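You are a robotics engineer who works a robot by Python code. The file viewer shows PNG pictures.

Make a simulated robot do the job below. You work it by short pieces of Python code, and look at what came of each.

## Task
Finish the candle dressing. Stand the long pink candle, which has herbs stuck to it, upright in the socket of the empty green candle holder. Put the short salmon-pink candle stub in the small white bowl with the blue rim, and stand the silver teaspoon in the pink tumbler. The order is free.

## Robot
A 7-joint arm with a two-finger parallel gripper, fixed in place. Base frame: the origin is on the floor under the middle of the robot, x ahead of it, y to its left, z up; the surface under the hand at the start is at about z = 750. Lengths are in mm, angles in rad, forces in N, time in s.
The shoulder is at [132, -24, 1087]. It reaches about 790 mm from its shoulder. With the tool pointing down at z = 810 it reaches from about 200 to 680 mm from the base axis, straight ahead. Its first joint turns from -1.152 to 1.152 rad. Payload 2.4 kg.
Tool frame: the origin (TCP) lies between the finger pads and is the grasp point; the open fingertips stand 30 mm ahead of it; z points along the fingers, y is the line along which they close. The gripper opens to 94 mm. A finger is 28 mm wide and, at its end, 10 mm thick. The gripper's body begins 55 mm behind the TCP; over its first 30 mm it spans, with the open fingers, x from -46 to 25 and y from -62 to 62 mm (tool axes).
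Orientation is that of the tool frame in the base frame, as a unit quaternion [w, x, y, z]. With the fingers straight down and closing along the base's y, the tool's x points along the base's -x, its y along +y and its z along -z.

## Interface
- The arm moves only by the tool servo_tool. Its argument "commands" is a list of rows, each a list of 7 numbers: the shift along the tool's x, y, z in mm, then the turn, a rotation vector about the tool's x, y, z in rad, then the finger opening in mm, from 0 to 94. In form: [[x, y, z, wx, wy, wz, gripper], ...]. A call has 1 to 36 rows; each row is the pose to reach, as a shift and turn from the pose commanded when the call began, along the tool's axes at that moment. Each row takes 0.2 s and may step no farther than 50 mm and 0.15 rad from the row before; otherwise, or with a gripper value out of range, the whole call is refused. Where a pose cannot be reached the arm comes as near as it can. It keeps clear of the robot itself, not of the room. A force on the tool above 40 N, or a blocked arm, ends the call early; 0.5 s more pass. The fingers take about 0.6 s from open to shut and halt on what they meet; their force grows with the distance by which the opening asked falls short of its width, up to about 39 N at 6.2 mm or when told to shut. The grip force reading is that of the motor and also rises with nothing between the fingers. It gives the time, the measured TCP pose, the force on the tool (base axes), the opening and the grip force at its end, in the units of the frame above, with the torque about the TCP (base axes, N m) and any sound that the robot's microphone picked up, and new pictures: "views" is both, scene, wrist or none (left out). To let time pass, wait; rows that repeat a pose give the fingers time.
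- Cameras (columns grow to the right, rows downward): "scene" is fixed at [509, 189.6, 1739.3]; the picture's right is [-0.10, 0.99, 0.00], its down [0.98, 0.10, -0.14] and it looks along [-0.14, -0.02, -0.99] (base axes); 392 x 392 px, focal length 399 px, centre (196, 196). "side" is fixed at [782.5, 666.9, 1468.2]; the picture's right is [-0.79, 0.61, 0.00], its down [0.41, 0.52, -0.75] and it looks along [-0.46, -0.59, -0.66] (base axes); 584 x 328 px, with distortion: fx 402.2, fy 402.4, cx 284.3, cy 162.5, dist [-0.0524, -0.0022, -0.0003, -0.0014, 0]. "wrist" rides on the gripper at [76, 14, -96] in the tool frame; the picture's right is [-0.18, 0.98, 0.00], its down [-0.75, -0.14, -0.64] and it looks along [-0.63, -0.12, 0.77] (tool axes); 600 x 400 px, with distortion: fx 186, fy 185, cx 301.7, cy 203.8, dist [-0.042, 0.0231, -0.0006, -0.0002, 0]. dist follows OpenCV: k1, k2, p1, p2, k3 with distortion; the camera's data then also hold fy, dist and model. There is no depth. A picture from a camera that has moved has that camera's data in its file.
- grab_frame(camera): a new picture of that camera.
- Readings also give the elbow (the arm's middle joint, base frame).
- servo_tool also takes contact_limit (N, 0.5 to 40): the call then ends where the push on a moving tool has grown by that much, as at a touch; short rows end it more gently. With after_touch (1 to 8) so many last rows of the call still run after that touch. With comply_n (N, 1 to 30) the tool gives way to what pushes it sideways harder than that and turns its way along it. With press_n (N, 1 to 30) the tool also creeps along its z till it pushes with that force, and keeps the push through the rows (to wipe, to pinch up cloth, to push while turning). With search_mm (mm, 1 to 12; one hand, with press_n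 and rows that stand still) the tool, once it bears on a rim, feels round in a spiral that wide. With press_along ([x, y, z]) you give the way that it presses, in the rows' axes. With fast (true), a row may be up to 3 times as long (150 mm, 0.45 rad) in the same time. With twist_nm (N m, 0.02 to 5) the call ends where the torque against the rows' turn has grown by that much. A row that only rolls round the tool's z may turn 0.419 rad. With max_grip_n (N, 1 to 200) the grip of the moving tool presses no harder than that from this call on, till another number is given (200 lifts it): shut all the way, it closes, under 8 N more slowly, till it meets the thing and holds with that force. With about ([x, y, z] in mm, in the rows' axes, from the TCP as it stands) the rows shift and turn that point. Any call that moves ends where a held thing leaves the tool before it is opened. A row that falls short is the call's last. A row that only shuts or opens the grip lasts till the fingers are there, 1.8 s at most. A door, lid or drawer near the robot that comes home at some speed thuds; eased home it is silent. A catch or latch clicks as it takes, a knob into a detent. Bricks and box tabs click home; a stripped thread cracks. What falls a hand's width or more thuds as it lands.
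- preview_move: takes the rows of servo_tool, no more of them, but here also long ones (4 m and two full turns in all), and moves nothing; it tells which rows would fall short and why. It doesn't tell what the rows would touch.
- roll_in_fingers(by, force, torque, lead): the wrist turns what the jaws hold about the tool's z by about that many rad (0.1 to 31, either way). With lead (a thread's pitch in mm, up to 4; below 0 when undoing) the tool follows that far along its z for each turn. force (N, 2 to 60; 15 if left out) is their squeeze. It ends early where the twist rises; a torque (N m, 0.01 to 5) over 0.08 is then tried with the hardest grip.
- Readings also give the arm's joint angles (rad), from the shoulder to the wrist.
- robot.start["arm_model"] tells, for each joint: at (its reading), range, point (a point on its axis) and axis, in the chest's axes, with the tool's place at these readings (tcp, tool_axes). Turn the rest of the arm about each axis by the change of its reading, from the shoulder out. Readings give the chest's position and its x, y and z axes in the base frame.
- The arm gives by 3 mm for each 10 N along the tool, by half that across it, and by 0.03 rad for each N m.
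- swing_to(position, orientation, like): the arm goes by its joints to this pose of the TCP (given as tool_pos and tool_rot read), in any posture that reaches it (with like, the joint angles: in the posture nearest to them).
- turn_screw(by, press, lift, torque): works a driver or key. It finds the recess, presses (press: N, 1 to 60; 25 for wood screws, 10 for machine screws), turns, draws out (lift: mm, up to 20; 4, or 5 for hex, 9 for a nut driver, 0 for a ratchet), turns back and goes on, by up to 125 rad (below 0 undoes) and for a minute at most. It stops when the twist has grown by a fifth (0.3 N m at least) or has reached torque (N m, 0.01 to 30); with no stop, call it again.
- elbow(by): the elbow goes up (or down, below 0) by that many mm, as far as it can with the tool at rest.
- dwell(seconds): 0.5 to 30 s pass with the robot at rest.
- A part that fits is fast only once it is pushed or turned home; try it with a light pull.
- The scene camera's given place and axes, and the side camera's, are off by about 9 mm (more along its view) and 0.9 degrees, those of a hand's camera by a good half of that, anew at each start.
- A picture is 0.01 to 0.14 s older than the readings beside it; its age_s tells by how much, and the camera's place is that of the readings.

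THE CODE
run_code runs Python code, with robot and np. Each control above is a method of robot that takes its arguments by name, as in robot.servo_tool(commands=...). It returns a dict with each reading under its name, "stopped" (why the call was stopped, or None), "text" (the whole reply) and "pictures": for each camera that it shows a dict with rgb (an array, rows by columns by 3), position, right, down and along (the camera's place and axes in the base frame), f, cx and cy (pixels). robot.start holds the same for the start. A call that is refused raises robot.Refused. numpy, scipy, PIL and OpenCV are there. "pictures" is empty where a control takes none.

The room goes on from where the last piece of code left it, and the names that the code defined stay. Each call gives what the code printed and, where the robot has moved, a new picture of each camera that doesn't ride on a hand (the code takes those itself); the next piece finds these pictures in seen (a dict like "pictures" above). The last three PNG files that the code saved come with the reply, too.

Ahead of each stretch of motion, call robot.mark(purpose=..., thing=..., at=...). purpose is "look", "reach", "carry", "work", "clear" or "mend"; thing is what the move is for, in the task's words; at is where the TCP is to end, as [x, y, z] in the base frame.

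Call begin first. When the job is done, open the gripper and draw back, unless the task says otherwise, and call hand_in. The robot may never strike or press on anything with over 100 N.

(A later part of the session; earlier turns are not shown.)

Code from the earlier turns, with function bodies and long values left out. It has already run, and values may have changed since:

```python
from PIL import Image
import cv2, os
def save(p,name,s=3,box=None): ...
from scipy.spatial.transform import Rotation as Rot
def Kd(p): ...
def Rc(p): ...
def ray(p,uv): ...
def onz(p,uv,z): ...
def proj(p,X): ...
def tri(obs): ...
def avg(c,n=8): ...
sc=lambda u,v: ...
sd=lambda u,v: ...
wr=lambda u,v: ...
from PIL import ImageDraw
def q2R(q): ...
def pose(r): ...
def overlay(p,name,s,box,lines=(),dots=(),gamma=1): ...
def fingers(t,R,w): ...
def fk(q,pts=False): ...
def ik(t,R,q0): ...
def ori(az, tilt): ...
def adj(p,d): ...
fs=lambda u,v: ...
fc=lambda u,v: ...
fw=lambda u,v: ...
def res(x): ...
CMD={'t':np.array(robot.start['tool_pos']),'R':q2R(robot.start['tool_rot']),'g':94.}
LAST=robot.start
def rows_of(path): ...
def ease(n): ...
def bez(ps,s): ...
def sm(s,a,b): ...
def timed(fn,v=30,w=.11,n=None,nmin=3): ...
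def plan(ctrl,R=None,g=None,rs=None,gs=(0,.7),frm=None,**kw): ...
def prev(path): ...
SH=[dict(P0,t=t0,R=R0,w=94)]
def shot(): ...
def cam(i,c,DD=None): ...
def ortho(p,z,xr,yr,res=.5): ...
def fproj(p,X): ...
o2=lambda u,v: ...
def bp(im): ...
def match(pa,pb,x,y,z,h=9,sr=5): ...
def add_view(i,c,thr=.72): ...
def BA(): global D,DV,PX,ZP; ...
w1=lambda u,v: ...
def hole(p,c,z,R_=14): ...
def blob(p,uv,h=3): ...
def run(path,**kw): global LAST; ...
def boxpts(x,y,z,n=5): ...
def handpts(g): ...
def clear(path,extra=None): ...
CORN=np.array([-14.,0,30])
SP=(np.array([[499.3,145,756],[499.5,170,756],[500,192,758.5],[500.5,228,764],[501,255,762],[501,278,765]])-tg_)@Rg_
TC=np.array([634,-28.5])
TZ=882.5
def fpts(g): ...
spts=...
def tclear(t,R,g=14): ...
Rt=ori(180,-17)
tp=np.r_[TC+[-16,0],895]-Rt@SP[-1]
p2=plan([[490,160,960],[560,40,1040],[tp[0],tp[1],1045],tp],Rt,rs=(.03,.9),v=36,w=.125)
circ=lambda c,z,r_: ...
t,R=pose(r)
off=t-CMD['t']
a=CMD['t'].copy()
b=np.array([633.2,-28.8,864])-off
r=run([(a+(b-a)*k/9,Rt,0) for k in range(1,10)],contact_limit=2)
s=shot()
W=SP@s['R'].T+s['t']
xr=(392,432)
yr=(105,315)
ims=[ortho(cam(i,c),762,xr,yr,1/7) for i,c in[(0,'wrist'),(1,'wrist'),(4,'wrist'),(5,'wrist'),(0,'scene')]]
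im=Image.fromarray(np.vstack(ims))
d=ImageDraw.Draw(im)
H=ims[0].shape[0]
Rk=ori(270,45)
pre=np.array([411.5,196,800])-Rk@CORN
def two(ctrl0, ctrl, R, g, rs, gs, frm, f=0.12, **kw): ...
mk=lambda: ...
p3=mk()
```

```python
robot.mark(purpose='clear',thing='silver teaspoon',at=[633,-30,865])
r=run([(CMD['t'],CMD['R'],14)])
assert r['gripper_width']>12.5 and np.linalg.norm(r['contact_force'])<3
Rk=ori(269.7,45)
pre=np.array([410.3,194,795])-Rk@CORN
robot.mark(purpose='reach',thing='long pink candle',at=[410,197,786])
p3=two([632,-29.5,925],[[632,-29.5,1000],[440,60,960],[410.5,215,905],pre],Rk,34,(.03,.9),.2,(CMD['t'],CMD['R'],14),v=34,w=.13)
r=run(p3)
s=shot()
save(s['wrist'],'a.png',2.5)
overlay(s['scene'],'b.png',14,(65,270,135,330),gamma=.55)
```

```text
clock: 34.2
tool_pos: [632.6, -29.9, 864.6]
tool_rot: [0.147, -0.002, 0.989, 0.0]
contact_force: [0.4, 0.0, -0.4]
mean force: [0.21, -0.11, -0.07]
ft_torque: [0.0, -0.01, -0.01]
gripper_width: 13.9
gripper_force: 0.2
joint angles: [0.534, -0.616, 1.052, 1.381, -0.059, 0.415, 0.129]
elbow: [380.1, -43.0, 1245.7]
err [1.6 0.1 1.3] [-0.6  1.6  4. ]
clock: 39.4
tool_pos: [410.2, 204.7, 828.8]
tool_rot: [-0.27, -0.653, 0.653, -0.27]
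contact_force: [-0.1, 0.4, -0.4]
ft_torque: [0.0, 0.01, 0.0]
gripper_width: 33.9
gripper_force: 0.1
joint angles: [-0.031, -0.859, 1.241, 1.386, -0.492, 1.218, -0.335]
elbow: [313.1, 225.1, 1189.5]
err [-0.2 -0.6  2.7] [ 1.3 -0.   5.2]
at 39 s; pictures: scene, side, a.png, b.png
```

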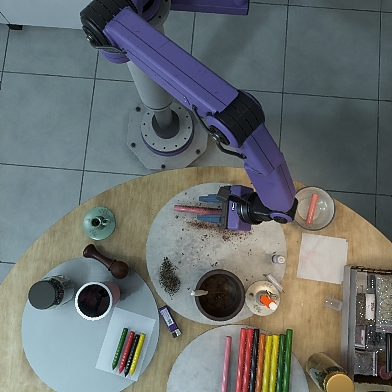

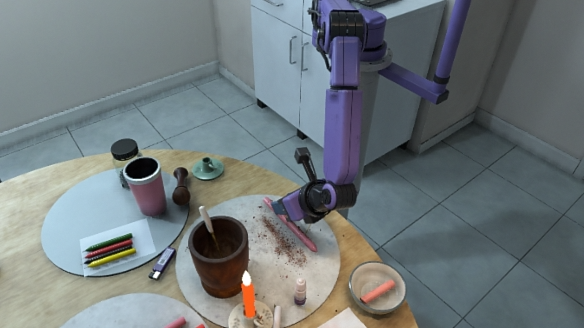

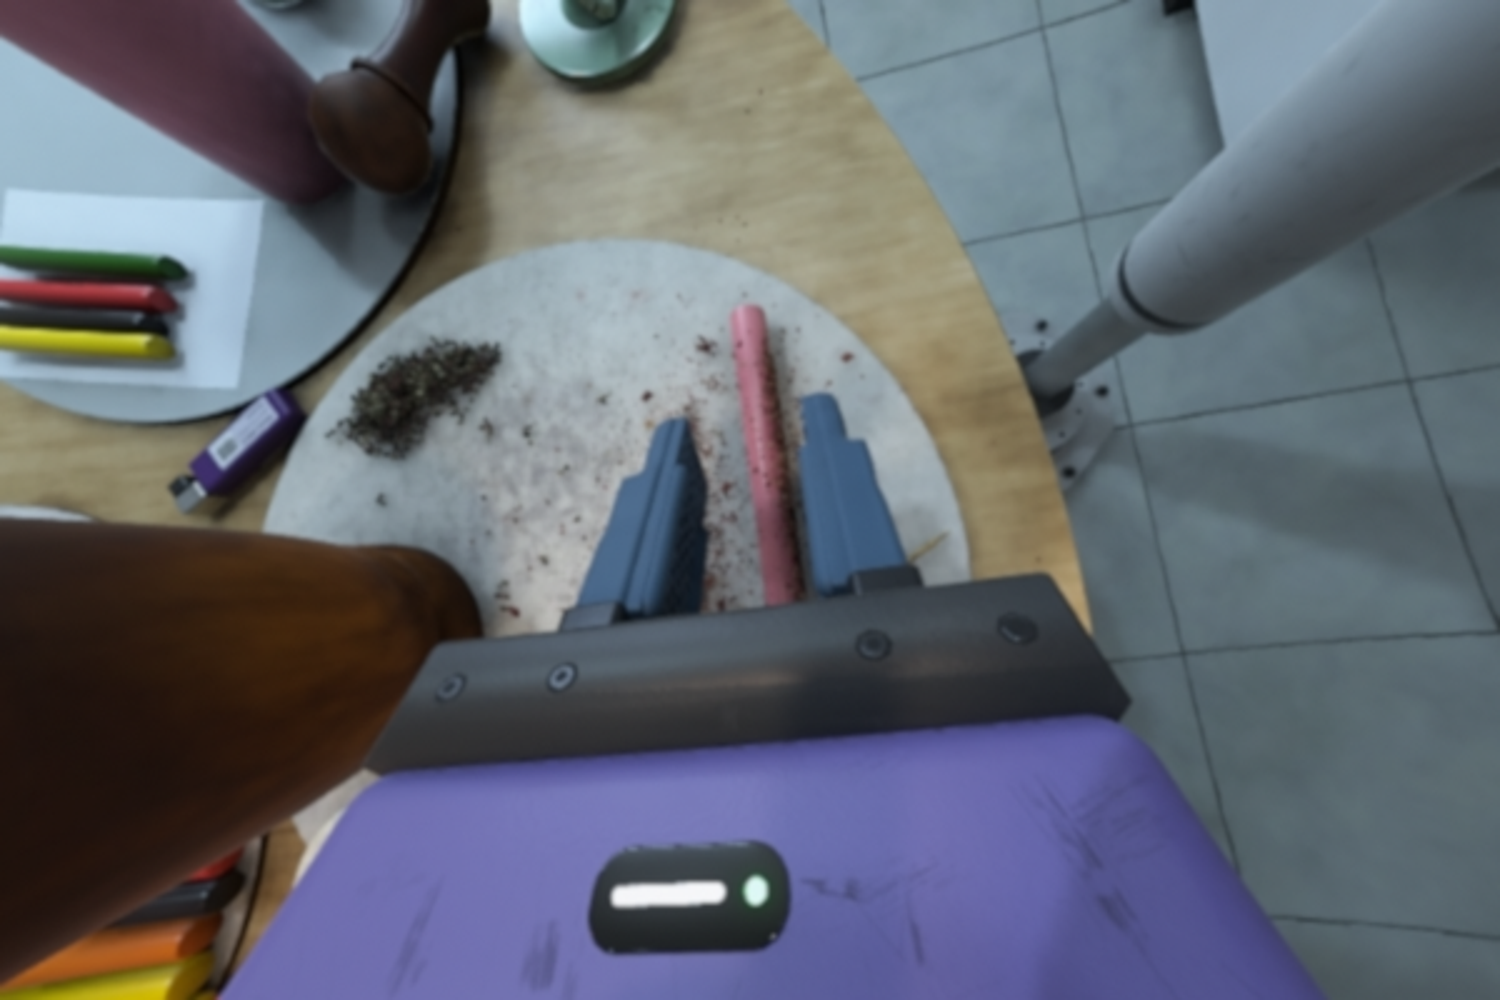

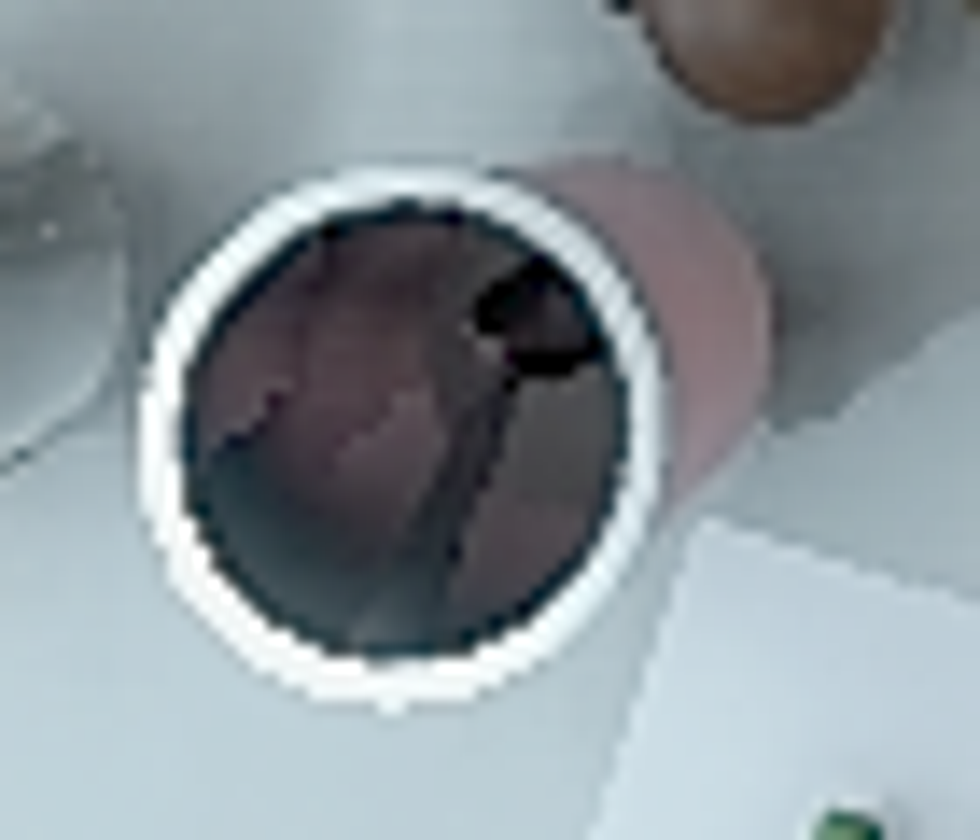

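```python
n=len(SH)-1;add_view(n,'wrist')
def edges(p,z,ys,xc=410):
    out=[]
    for y in ys:
        im=ortho(p,z,(xc-14,xc+14),(y-4,y+4),.1).astype(float).mean(1)
        out.append(im[:,0]-im[:,1])
    return out
def grid(p,z,xr,yr,k=8,xs=(402,410,418)):
    im=Image.fromarray(ortho(p,z,xr,yr,1/k));d=ImageDraw.Draw(im)
    for y in range(int(np.ceil(yr[0]/10)*10),int(yr[1]),10):
        for x in xs:
            u=(y-yr[0])*k;v=(x-xr[0])*k;d.ellipse((u-1,v-1,u+1,v+1),fill=(255,255,0))
        d.text((u,5),str(y))
    return np.array(im)
g0=grid(cam(n,'wrist'),762,(385,435),(100,240))
a=CMD['t'].copy();b=np.array([410.4,190.5,752.6])-Rk@CORN
ds=np.array([4,9,14,19,24,29,33.5,37,40,41.7,42.5])/42.5
r=run([(a+(b-a)*k,Rk,34) for k in ds],contact_limit=3)
t,R=pose(r);print('corner',t+R@CORN)
s=shot()
Image.fromarray(np.vstack([g0,grid(cam(-1,'wrist'),762,(385,435),(100,240))])).save('a.png')
```

```text
11 wrist [(0, 0.96, -1.7, -1.1), (1, 0.94, -1.4, -1.9), (2, 0.96, -1.4, -1.2), (5, 0.9, -0.9, -1.2), (6, 0.84, -0.9, -0.9), (11, 0.92, -1.1, -1.2), (16, 0.91, -2.2, -1.3), (17, 0.94, -1.6, -1.5), (18, 0.92, -1.9, -0.7)]
clock: 42.0
tool_pos: [410.6, 201.5, 785.7]
tool_rot: [-0.27, -0.653, 0.653, -0.27]
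contact_force: [0.7, -0.4, 0.5]
ft_torque: [-0.03, -0.02, -0.02]
gripper_width: 33.8
gripper_force: 0.1
joint angles: [-0.054, -0.824, 1.365, 1.311, -0.51, 1.175, -0.316]
elbow: [317.9, 233.4, 1151.7]
err [ 0.1 -0.3  2. ] [ 1.3 -0.   5.2]
corner [410.6 190.2 754.6]
at 42 s; pictures: scene, side, a.png
```

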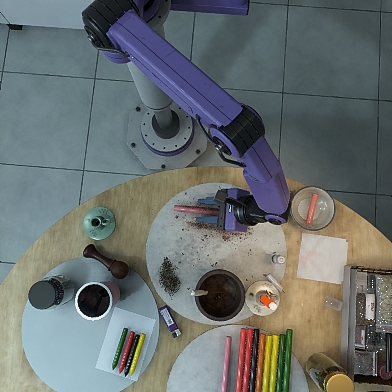

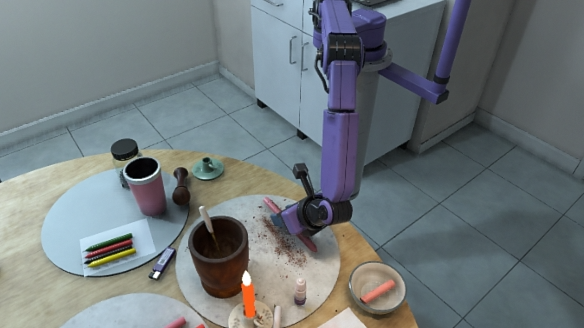

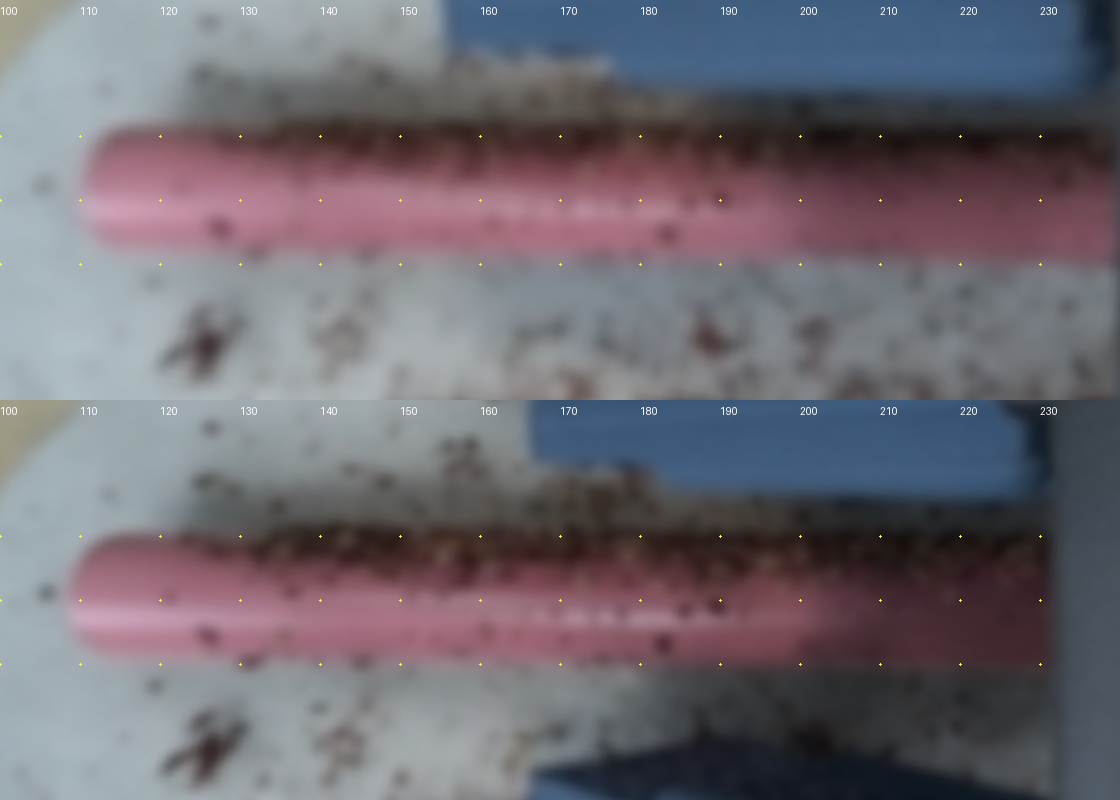

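```python
r=run([(CMD['t'],CMD['R'],0)],max_grip_n=22)
s=shot();IG=len(SH)-1
add_view(IG-1,'wrist');BA()
Image.fromarray(np.vstack([grid(cam(i,'wrist'),762,(385,435),(100,240)) for i in(IG-1,IG)])).save('a.png')
tg_,Rg_=pose(r)
CB=(np.array([410.5,113.5,762])-tg_)@Rg_;CT=(np.array([410.6,305,761.5])-tg_)@Rg_
print(CB,CT)
Rh=ori(270,-45)
print('axis',Rh@(CT-CB))
SK=PX['socket'].copy()
def carry():
    R0_=CMD['R'];b0=CMD['t']+R0_@CB;rv=Rot.from_matrix(R0_.T@Rh).as_rotvec()
    ctrl=[b0,b0+[0,0,110],SK+[0,20,110],SK+[0,0,60],SK+[0,0,14]]
    def fn(s):
        R=R0_@Rot.from_rotvec(rv*sm(s,.04,.88)).as_matrix();return (bez(ctrl,s)-R@CB,R,0)
    return timed(fn,v=32,w=.115)
p4=carry();prev(p4)
cp=np.array([CB+(CT-CB)*k for k in np.linspace(0,1,20)])
clear(p4[2:],cp);print(p4[-1][0])
```

```text
clock: 43.6
tool_pos: [410.7, 201.6, 785.7]
tool_rot: [-0.271, -0.652, 0.654, -0.27]
contact_force: [1.1, -0.4, 0.0]
mean force: [0.22, -0.1, 0.07]
ft_torque: [0.01, -0.03, 0.0]
gripper_width: 14.9
gripper_force: 19.2
joint angles: [-0.054, -0.824, 1.365, 1.311, -0.51, 1.173, -0.316]
elbow: [317.9, 233.4, 1151.7]
err [ 0.2 -0.2  2. ] [-0.   0.2  2.1]
12 wrist [(0, 0.97, -1.0, -1.6), (1, 0.92, -0.7, -2.2), (2, 0.97, -0.3, -1.8), (5, 0.75, 0.8, -1.6), (6, 0.83, 0.4, -1.3), (11, 0.91, 0.3, -1.4), (16, 0.91, -0.8, -1.9), (17, 0.94, -0.5, -2.1)]
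{'scene': array([ -0.4,  -3.5, -10.3, -12. ,  -8.1,  19.3]), 'side': array([ 3. , -0.1, -0.8, -3.8, -2.9, -7.4]), 'wrist': array([ 2.1,  0.8, -2.8,  2.9, -5.9,  3.6])} [755.  750.7] sd [0.4 0.4 0.6 1.6 1.3 1.3 0.5 0.6] rms 0.6073192123581038 3.0818627656291144
[[ 0.2  0.2  0.  -0.7  1.  -0. ]
 [ 0.2 -0.2 -0.1  0.6 -1.5  2.7]
 [-0.1  0.1 -0.5  0.   0.5 -0.4]
 [-0.3 -0.1 -0.2  0.4 -1.1  0.3]
 [-0.1  0.9  0.4 -1.9  0.2 -0.4]
 [ 0.2 -0.1 -0.1  0.3  0.4  0.2]
 [ 0.  -0.   0.  -0.   0.  -0. ]
 [ 0.1 -0.3 -0.1  0.9  0.   0.6]
 [ 0.   0.  -0.   0.   0.  -0. ]
 [ 0.  -0.   0.   0.   0.  -0. ]
 [-0.  -0.  -0.  -0.   0.  -0. ]
 [-0.4  0.   0.  -0.2 -1.  -0.6]
 [ 0.2  0.2  0.3 -0.3  0.4 -0.5]
 [ 0.  -0.   0.  -0.  -0.  -0. ]]
{'socket': array([463. , -70.3, 787. ]), 'tumbler': array([633.4, -28.3, 883.4]), 'bowl': array([384.7, 450.5, 784. ]), 'bottle top': array([512.6, 372.5, 832.7]), 'mortar': array([598. , 237.7, 881.8]), 'jar': array([ 632.8, -146.6,  866.4]), 'napkin': array([442.9, 437.3, 753. ]), 't2': array([396.2,   5.1, 752.1]), 't3': array([405.7,  63.3, 751.6]), 't4': array([417. ,  59.1, 751.7]), 't5': array([429. ,  58.6, 753.1])}
[45.5 -0.1 79.1] [-90.2   0.4 -56. ]
axis [ -0.5   0.5 191.5]
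23 every row is in reach
{'mortar': (59, 'body', 2), 'mspoon': (86, 'body', 5), 'flame': (128, 'body', 0), 'bottle': (81, 'body', 0), 'tumbler': (112, 'fing', 20), 'jar': (81, 'body', 20), 'holder': (14, 'held', 20), 'pestle': (108, 'held', 20), 'pestle2': (54, 'held', 20), 'bowl': (102, 'held', 0), 'table': (42, 'fing', 0)}
[462.9 -94.  889.1]
at 44 s; pictures: scene, side, a.png
```

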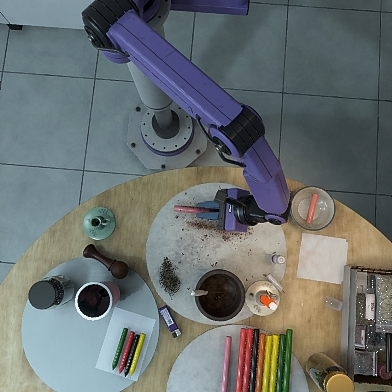

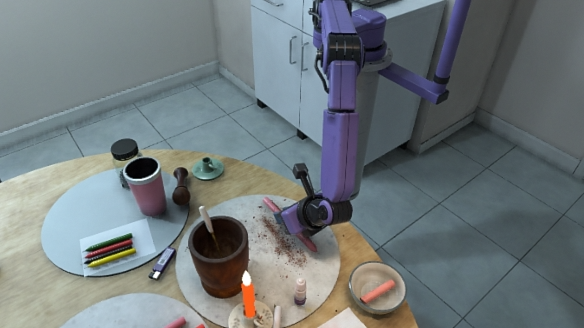

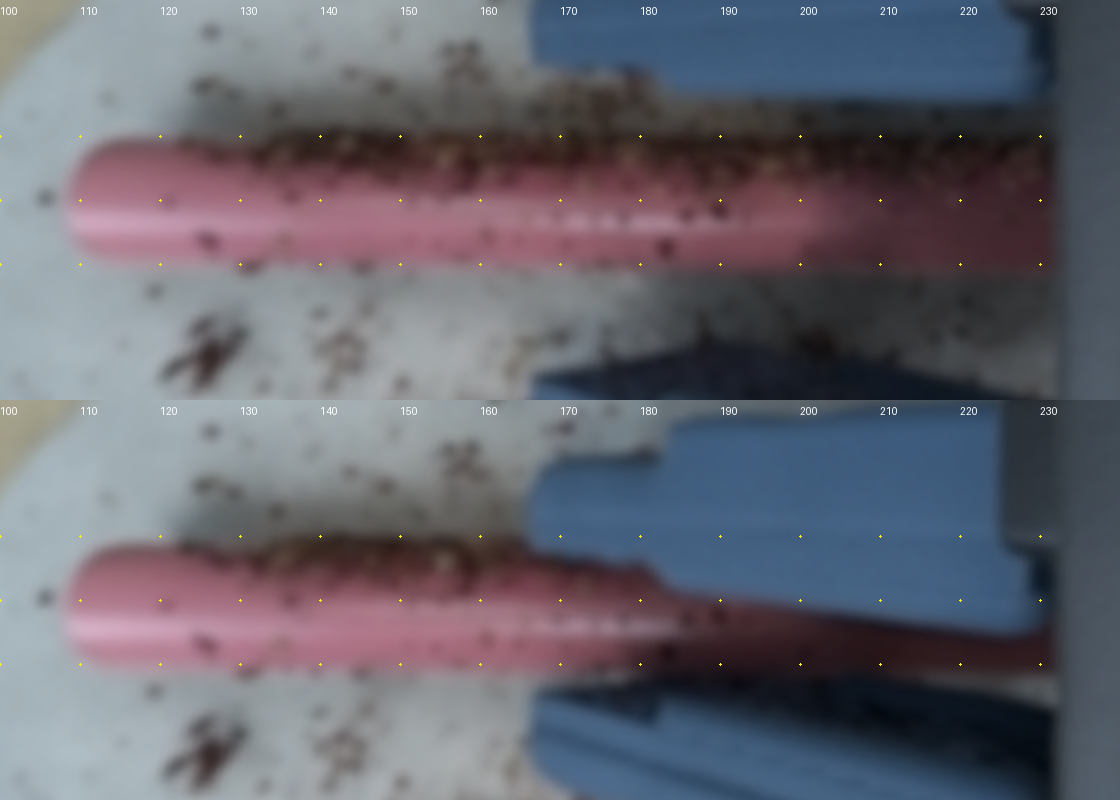

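```python
robot.mark(purpose='carry',thing='long pink candle',at=[463,-94,852])
r=run(p4)
s=shot()
def cyl(s,CB,CT,r_=7.8):
    ax=(CT-CB)/np.linalg.norm(CT-CB);e1=np.array([0,1.,0]);e1-=ax*(e1@ax);e2=np.cross(ax,e1)
    L=[np.array([CB+r_*(np.cos(a)*e1+np.sin(a)*e2) for a in np.linspace(0,2*np.pi,40)]),np.array([CB+(CT-CB)*k for k in np.linspace(0,1,20)])]
    return [l@s['R'].T+s['t'] for l in L]
print('base',s['t']+s['R']@CB,'tip',s['t']+s['R']@CT)
overlay(cam(-1,'wrist'),'a.png',9,(235,50,355,180),lines=[circ(SK,SK[2],9.7)]+cyl(s,CB,CT)[:1],gamma=.7)
overlay(cam(-1,'side'),'b.png',8,(150,60,260,190),lines=[circ(SK,SK[2],9.7)]+cyl(s,CB,CT))
Image.fromarray(np.hstack([cv2.resize(SH[i]['wrist']['rgb'][80:180,260:335],None,fx=10,fy=10,interpolation=cv2.INTER_CUBIC) for i in(IG,-1)])).save('c.png')
```

```text
clock: 48.6
tool_pos: [463.9, -93.7, 889.6]
tool_rot: [-0.27, 0.655, -0.652, -0.27]
contact_force: [0.8, 0.4, -0.1]
ft_torque: [0.01, 0.01, 0.0]
gripper_width: 14.9
gripper_force: 19.5
joint angles: [0.934, -0.618, 0.993, 1.674, 0.911, 1.012, -2.606]
elbow: [326.2, -189.0, 1256.5]
err [1.  0.3 0.5] [-1.8 -1.6  3.9]
base [464.  -70.2 801.5] tip [463.2 -69.3 993. ]
at 49 s; pictures: scene, side, a.png, b.png, c.png
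```

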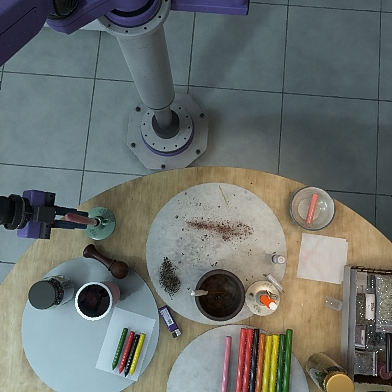

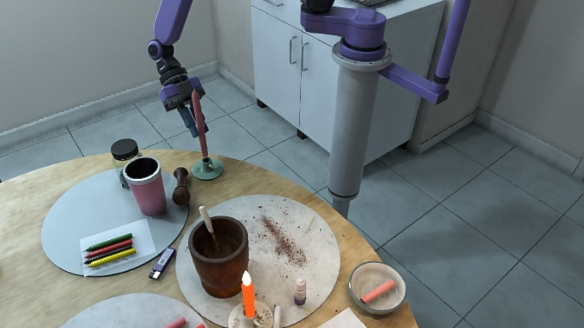

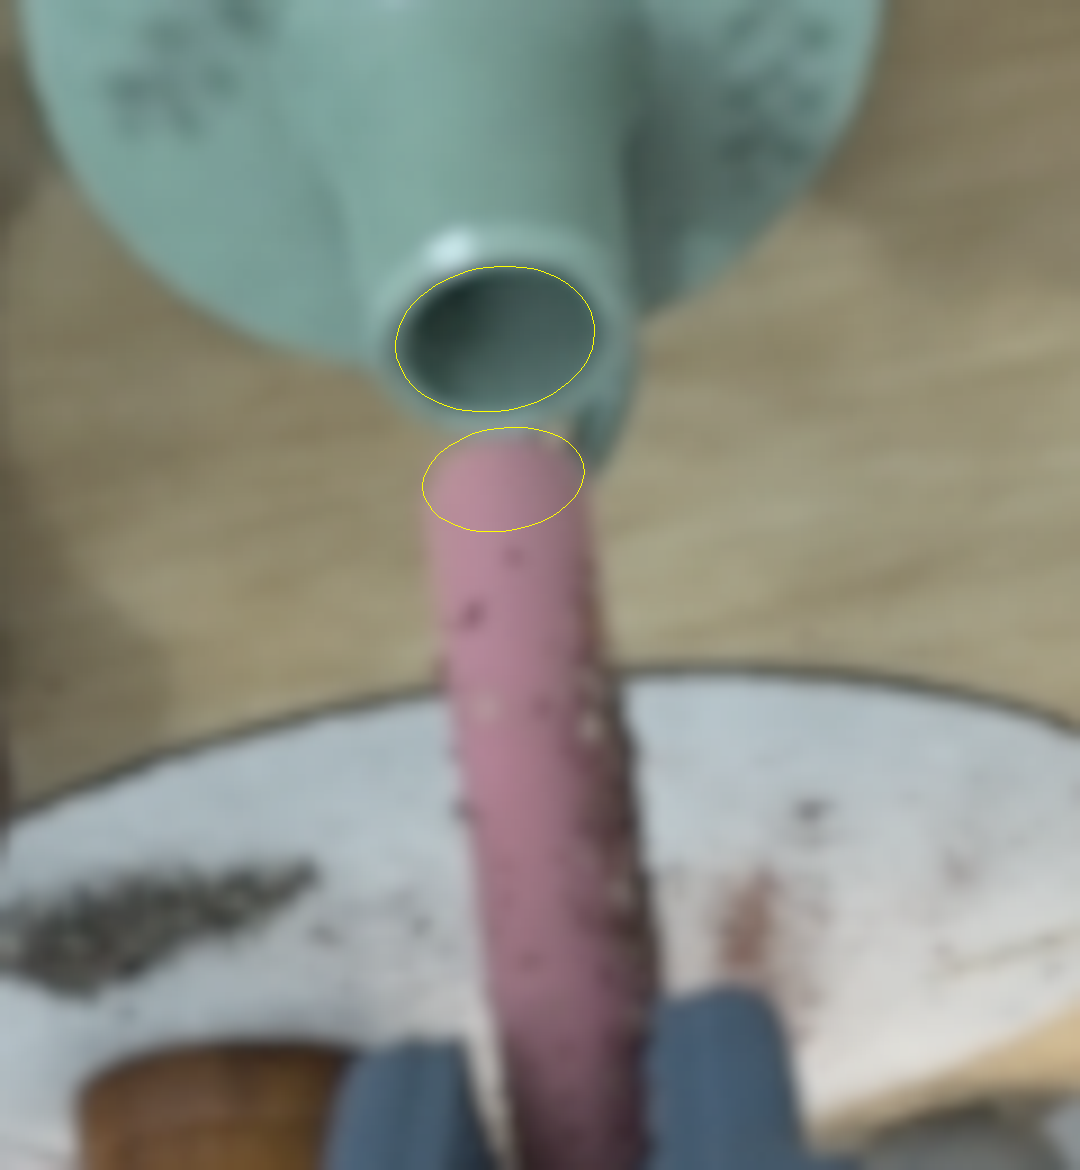

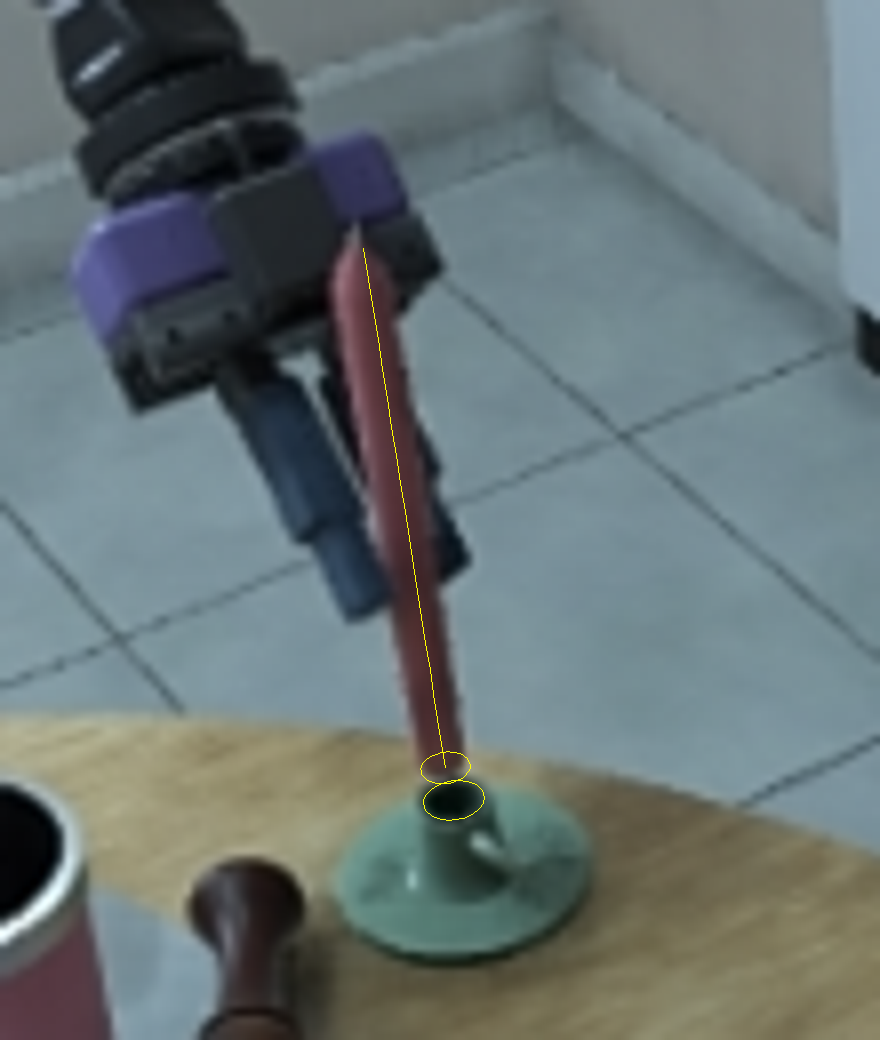

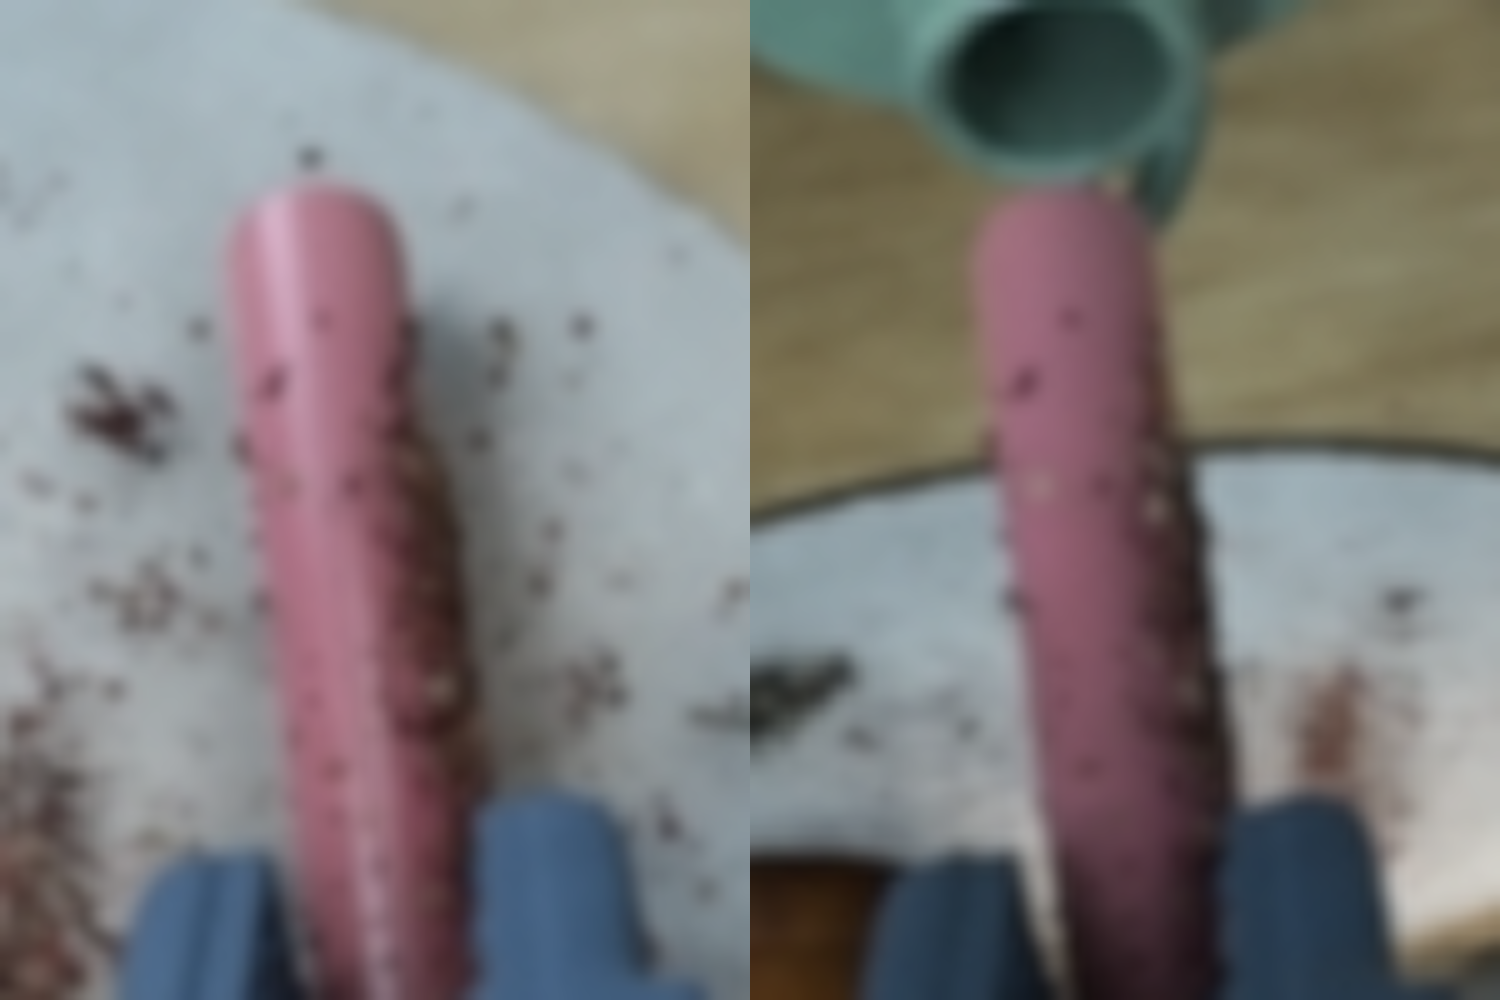

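```python
uv=hole(cam(-1,'wrist'),SK,SK[2])
def base():
    t,R=pose(LAST);return t+R@CB
r=run(plan([CMD['t']+np.array([462.8,-70.3,790.5])-base()],n=4))
s=shot();print('base',base())
uv=None
overlay(cam(-1,'wrist'),'a.png',12,(255,75,335,165),lines=[circ(SK,SK[2],9.7),circ(base(),SK[2],7.8)],gamma=.7)
```

```text
hole [462.3 -70.3 787. ] 9.854179137472228 0.24329264421224292
clock: 49.7
tool_pos: [462.9, -94.8, 878.1]
tool_rot: [-0.27, 0.655, -0.653, -0.269]
contact_force: [-0.2, 0.1, 0.0]
ft_torque: [-0.02, 0.05, 0.01]
gripper_width: 14.9
gripper_force: 18.9
joint angles: [0.934, -0.616, 1.023, 1.665, 0.922, 1.0, -2.627]
elbow: [329.4, -189.2, 1249.7]
err [ 1.2 -0.6 -0.1] [-3.6 -2.4  2.1]
base [463.1 -71.4 789.9]
at 50 s; pictures: scene, side, a.png
```

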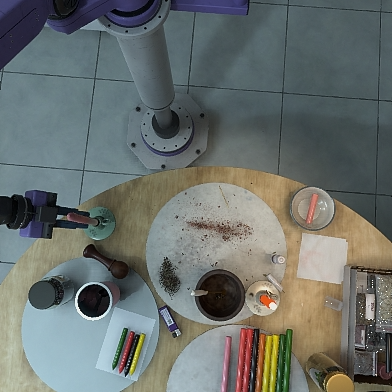

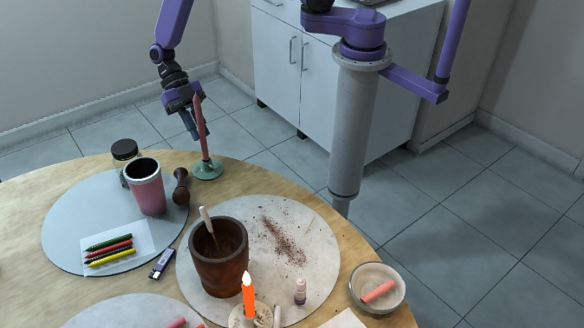

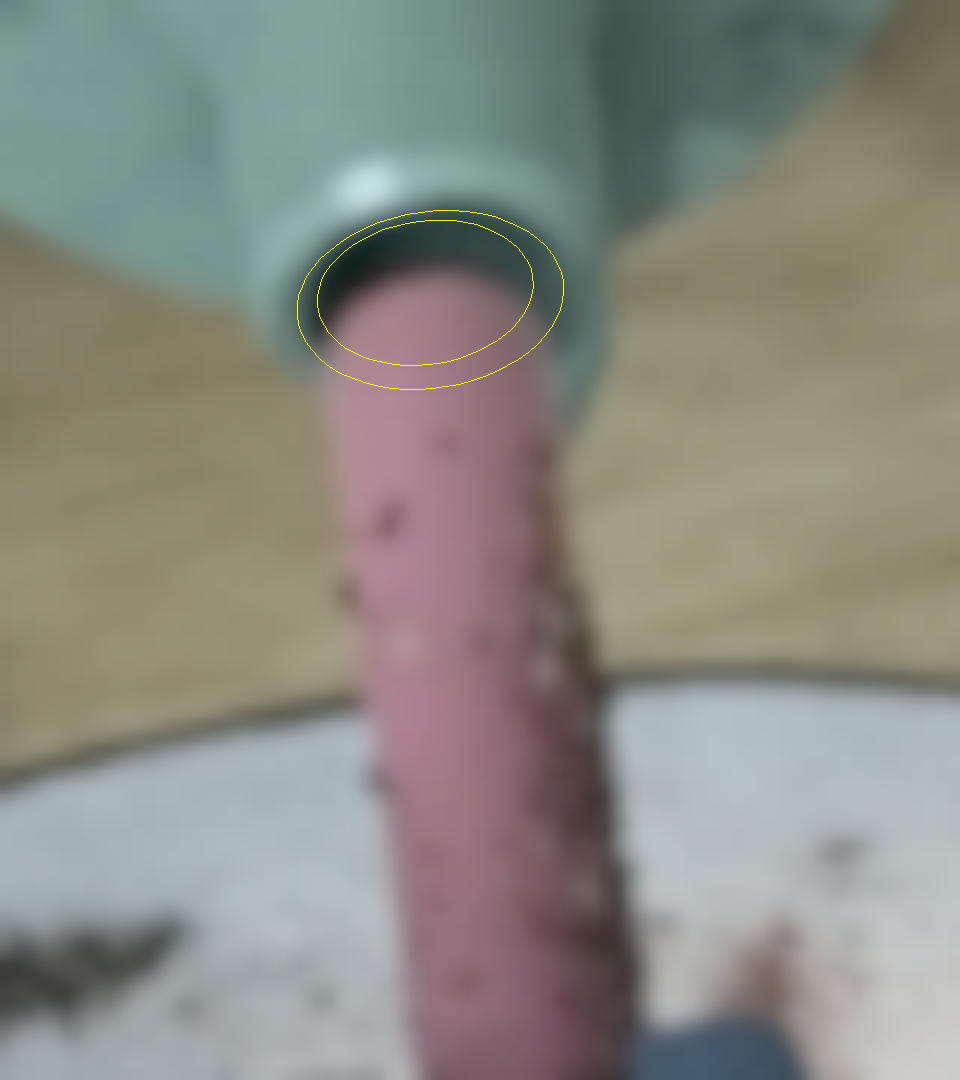

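```python
a=CMD['t']+[-.2,.5,0]
r=run([(a-[0,0,d],Rh,0) for d in [1.5,3.5,5.5,8,11,14,17,20,22.5,25,27,29,31,33,35,37]],contact_limit=4)
s=shot();print('base',base())
overlay(cam(-1,'wrist'),'a.png',7,(225,60,365,200),lines=[circ(SK,SK[2],9.7)],gamma=.7)
overlay(cam(-1,'side'),'b.png',8,(150,60,260,190),lines=[circ(SK,SK[2],9.7)]+cyl(s,CB,CT))
```

```text
clock: 53.4
tool_pos: [462.2, -93.5, 846.5]
tool_rot: [-0.27, 0.654, -0.653, -0.27]
contact_force: [-0.2, 0.3, 0.3]
ft_torque: [0.02, 0.0, 0.0]
gripper_width: 14.9
gripper_force: 19.2
joint angles: [0.925, -0.604, 1.119, 1.621, 0.946, 0.97, -2.677]
elbow: [341.0, -193.8, 1224.7]
stopped in row 16: the force on the tool changed by as much as was asked; the commanded pose now lies on the row's line, as far along as the tool got
err [ 0.7  0.2 -0. ] [-1.8 -0.5  1.3]
base [462.3 -70.  758.4]
at 53 s; pictures: scene, side, a.png, b.png
```

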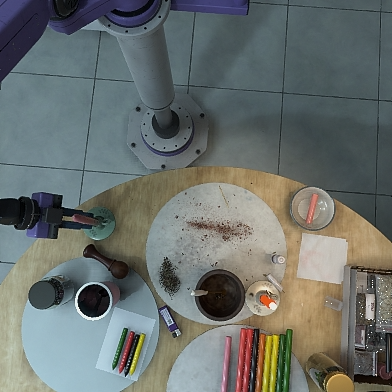

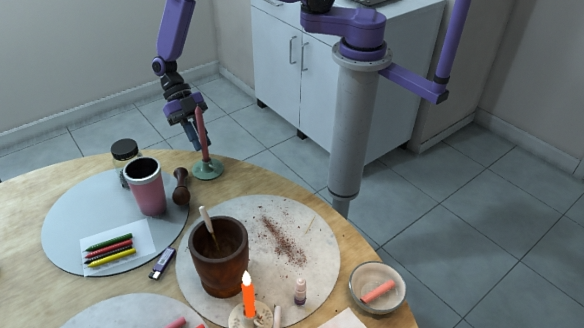

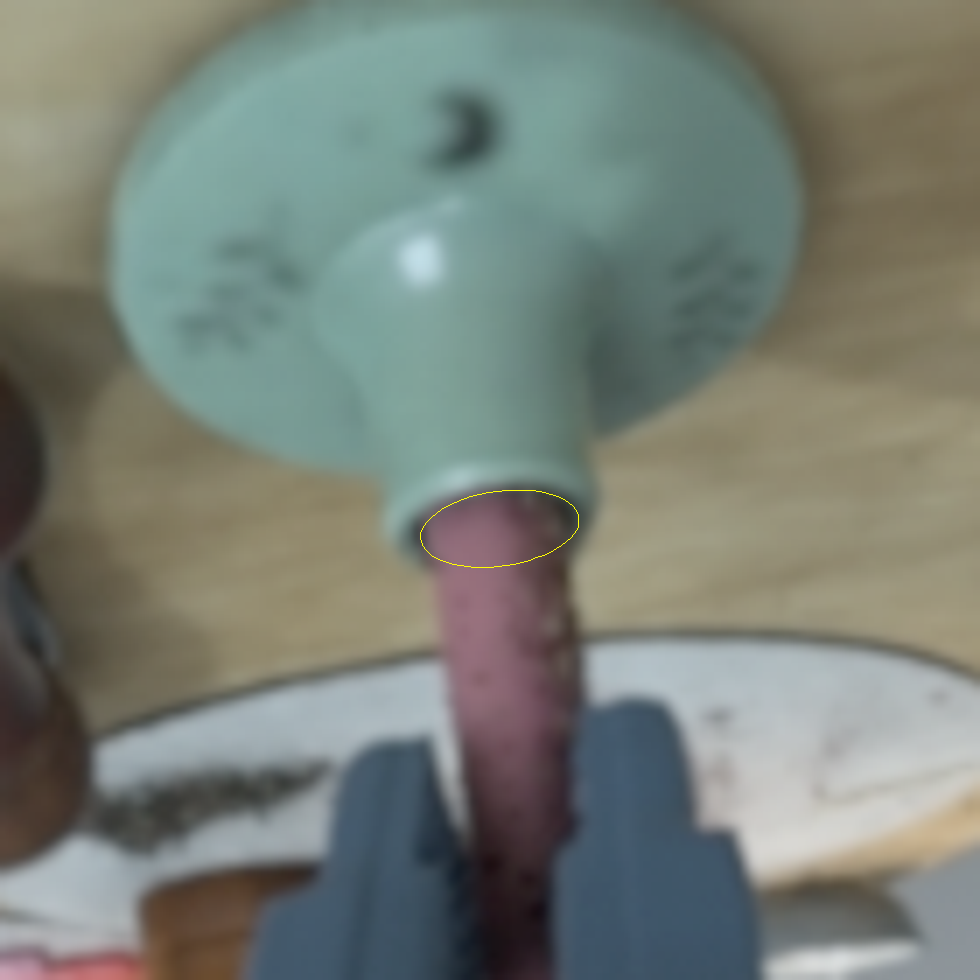

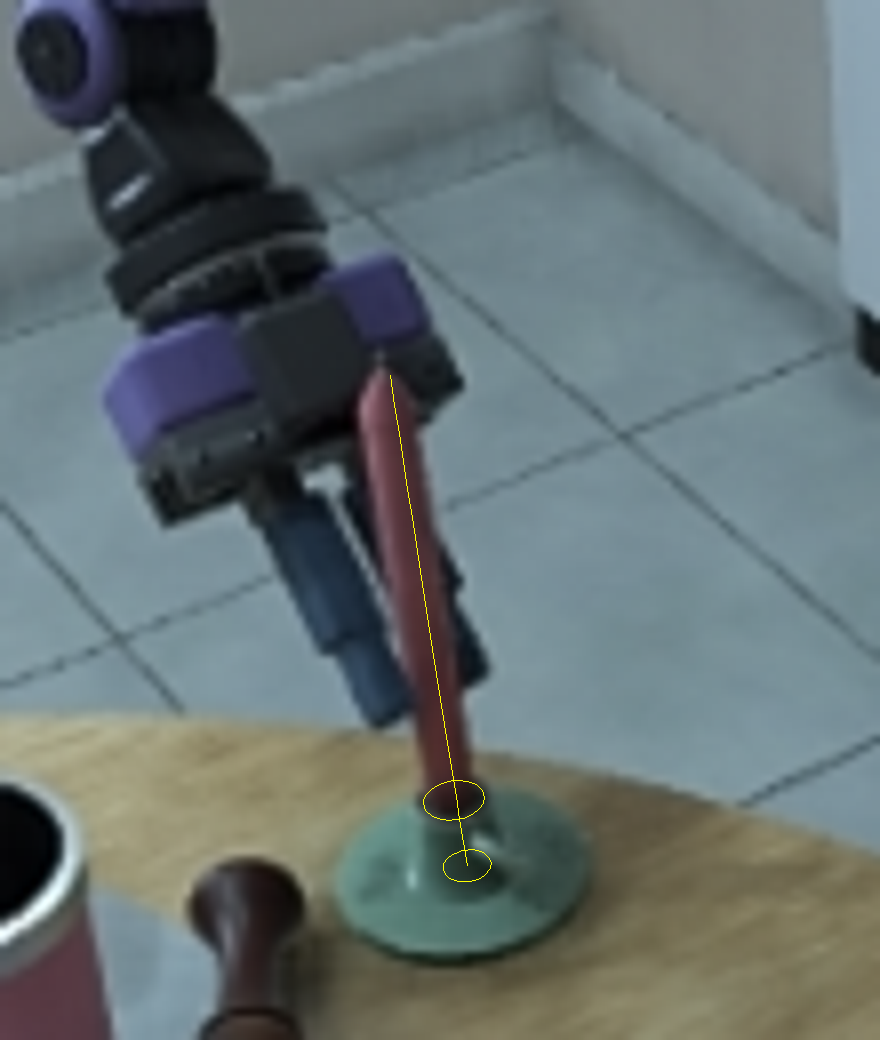

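```python
end=CMD['t']+[-5,-85,85]
prev(plan([CMD['t']+[0,-45,25],end],g=60))
robot.mark(purpose='clear',thing='long pink candle',at=[float(x) for x in end.round()])
r=run([(CMD['t'],CMD['R'],44)])
assert r['gripper_width']>38
r=run(plan([CMD['t']+[0,-45,25],end],g=94,gs=(.3,1),v=28))
s=shot()
save(s['side'],'a.png',3.5,(40,40,460,328))
save(s['scene'],'b.png',4,(0,140,392,392))
save(s['wrist'],'c.png',2.5)
```

```text
8 every row is in reach
clock: 54.2
tool_pos: [462.1, -93.5, 846.4]
tool_rot: [-0.27, 0.654, -0.653, -0.27]
contact_force: [-0.2, 0.3, -0.2]
mean force: [0.22, -0.14, 0.14]
ft_torque: [-0.02, -0.02, 0.0]
gripper_width: 43.7
gripper_force: 0.0
joint angles: [0.925, -0.604, 1.119, 1.621, 0.946, 0.97, -2.677]
elbow: [341.0, -193.8, 1224.7]
err [ 0.6  0.2 -0.1] [-1.8 -0.5  1.3]
clock: 56.3
tool_pos: [457.3, -178.9, 932.1]
tool_rot: [-0.271, 0.654, -0.653, -0.27]
contact_force: [-0.1, -0.4, 0.7]
ft_torque: [0.03, -0.03, -0.01]
gripper_width: 93.9
gripper_force: 0.2
joint angles: [0.988, -0.496, 0.946, 1.543, 0.73, 1.203, -2.532]
elbow: [295.6, -232.8, 1268.5]
err [ 0.8 -0.2  0.6] [-0.5 -1.8  0.8]
at 56 s; pictures: scene, side, a.png, b.png, c.png
```

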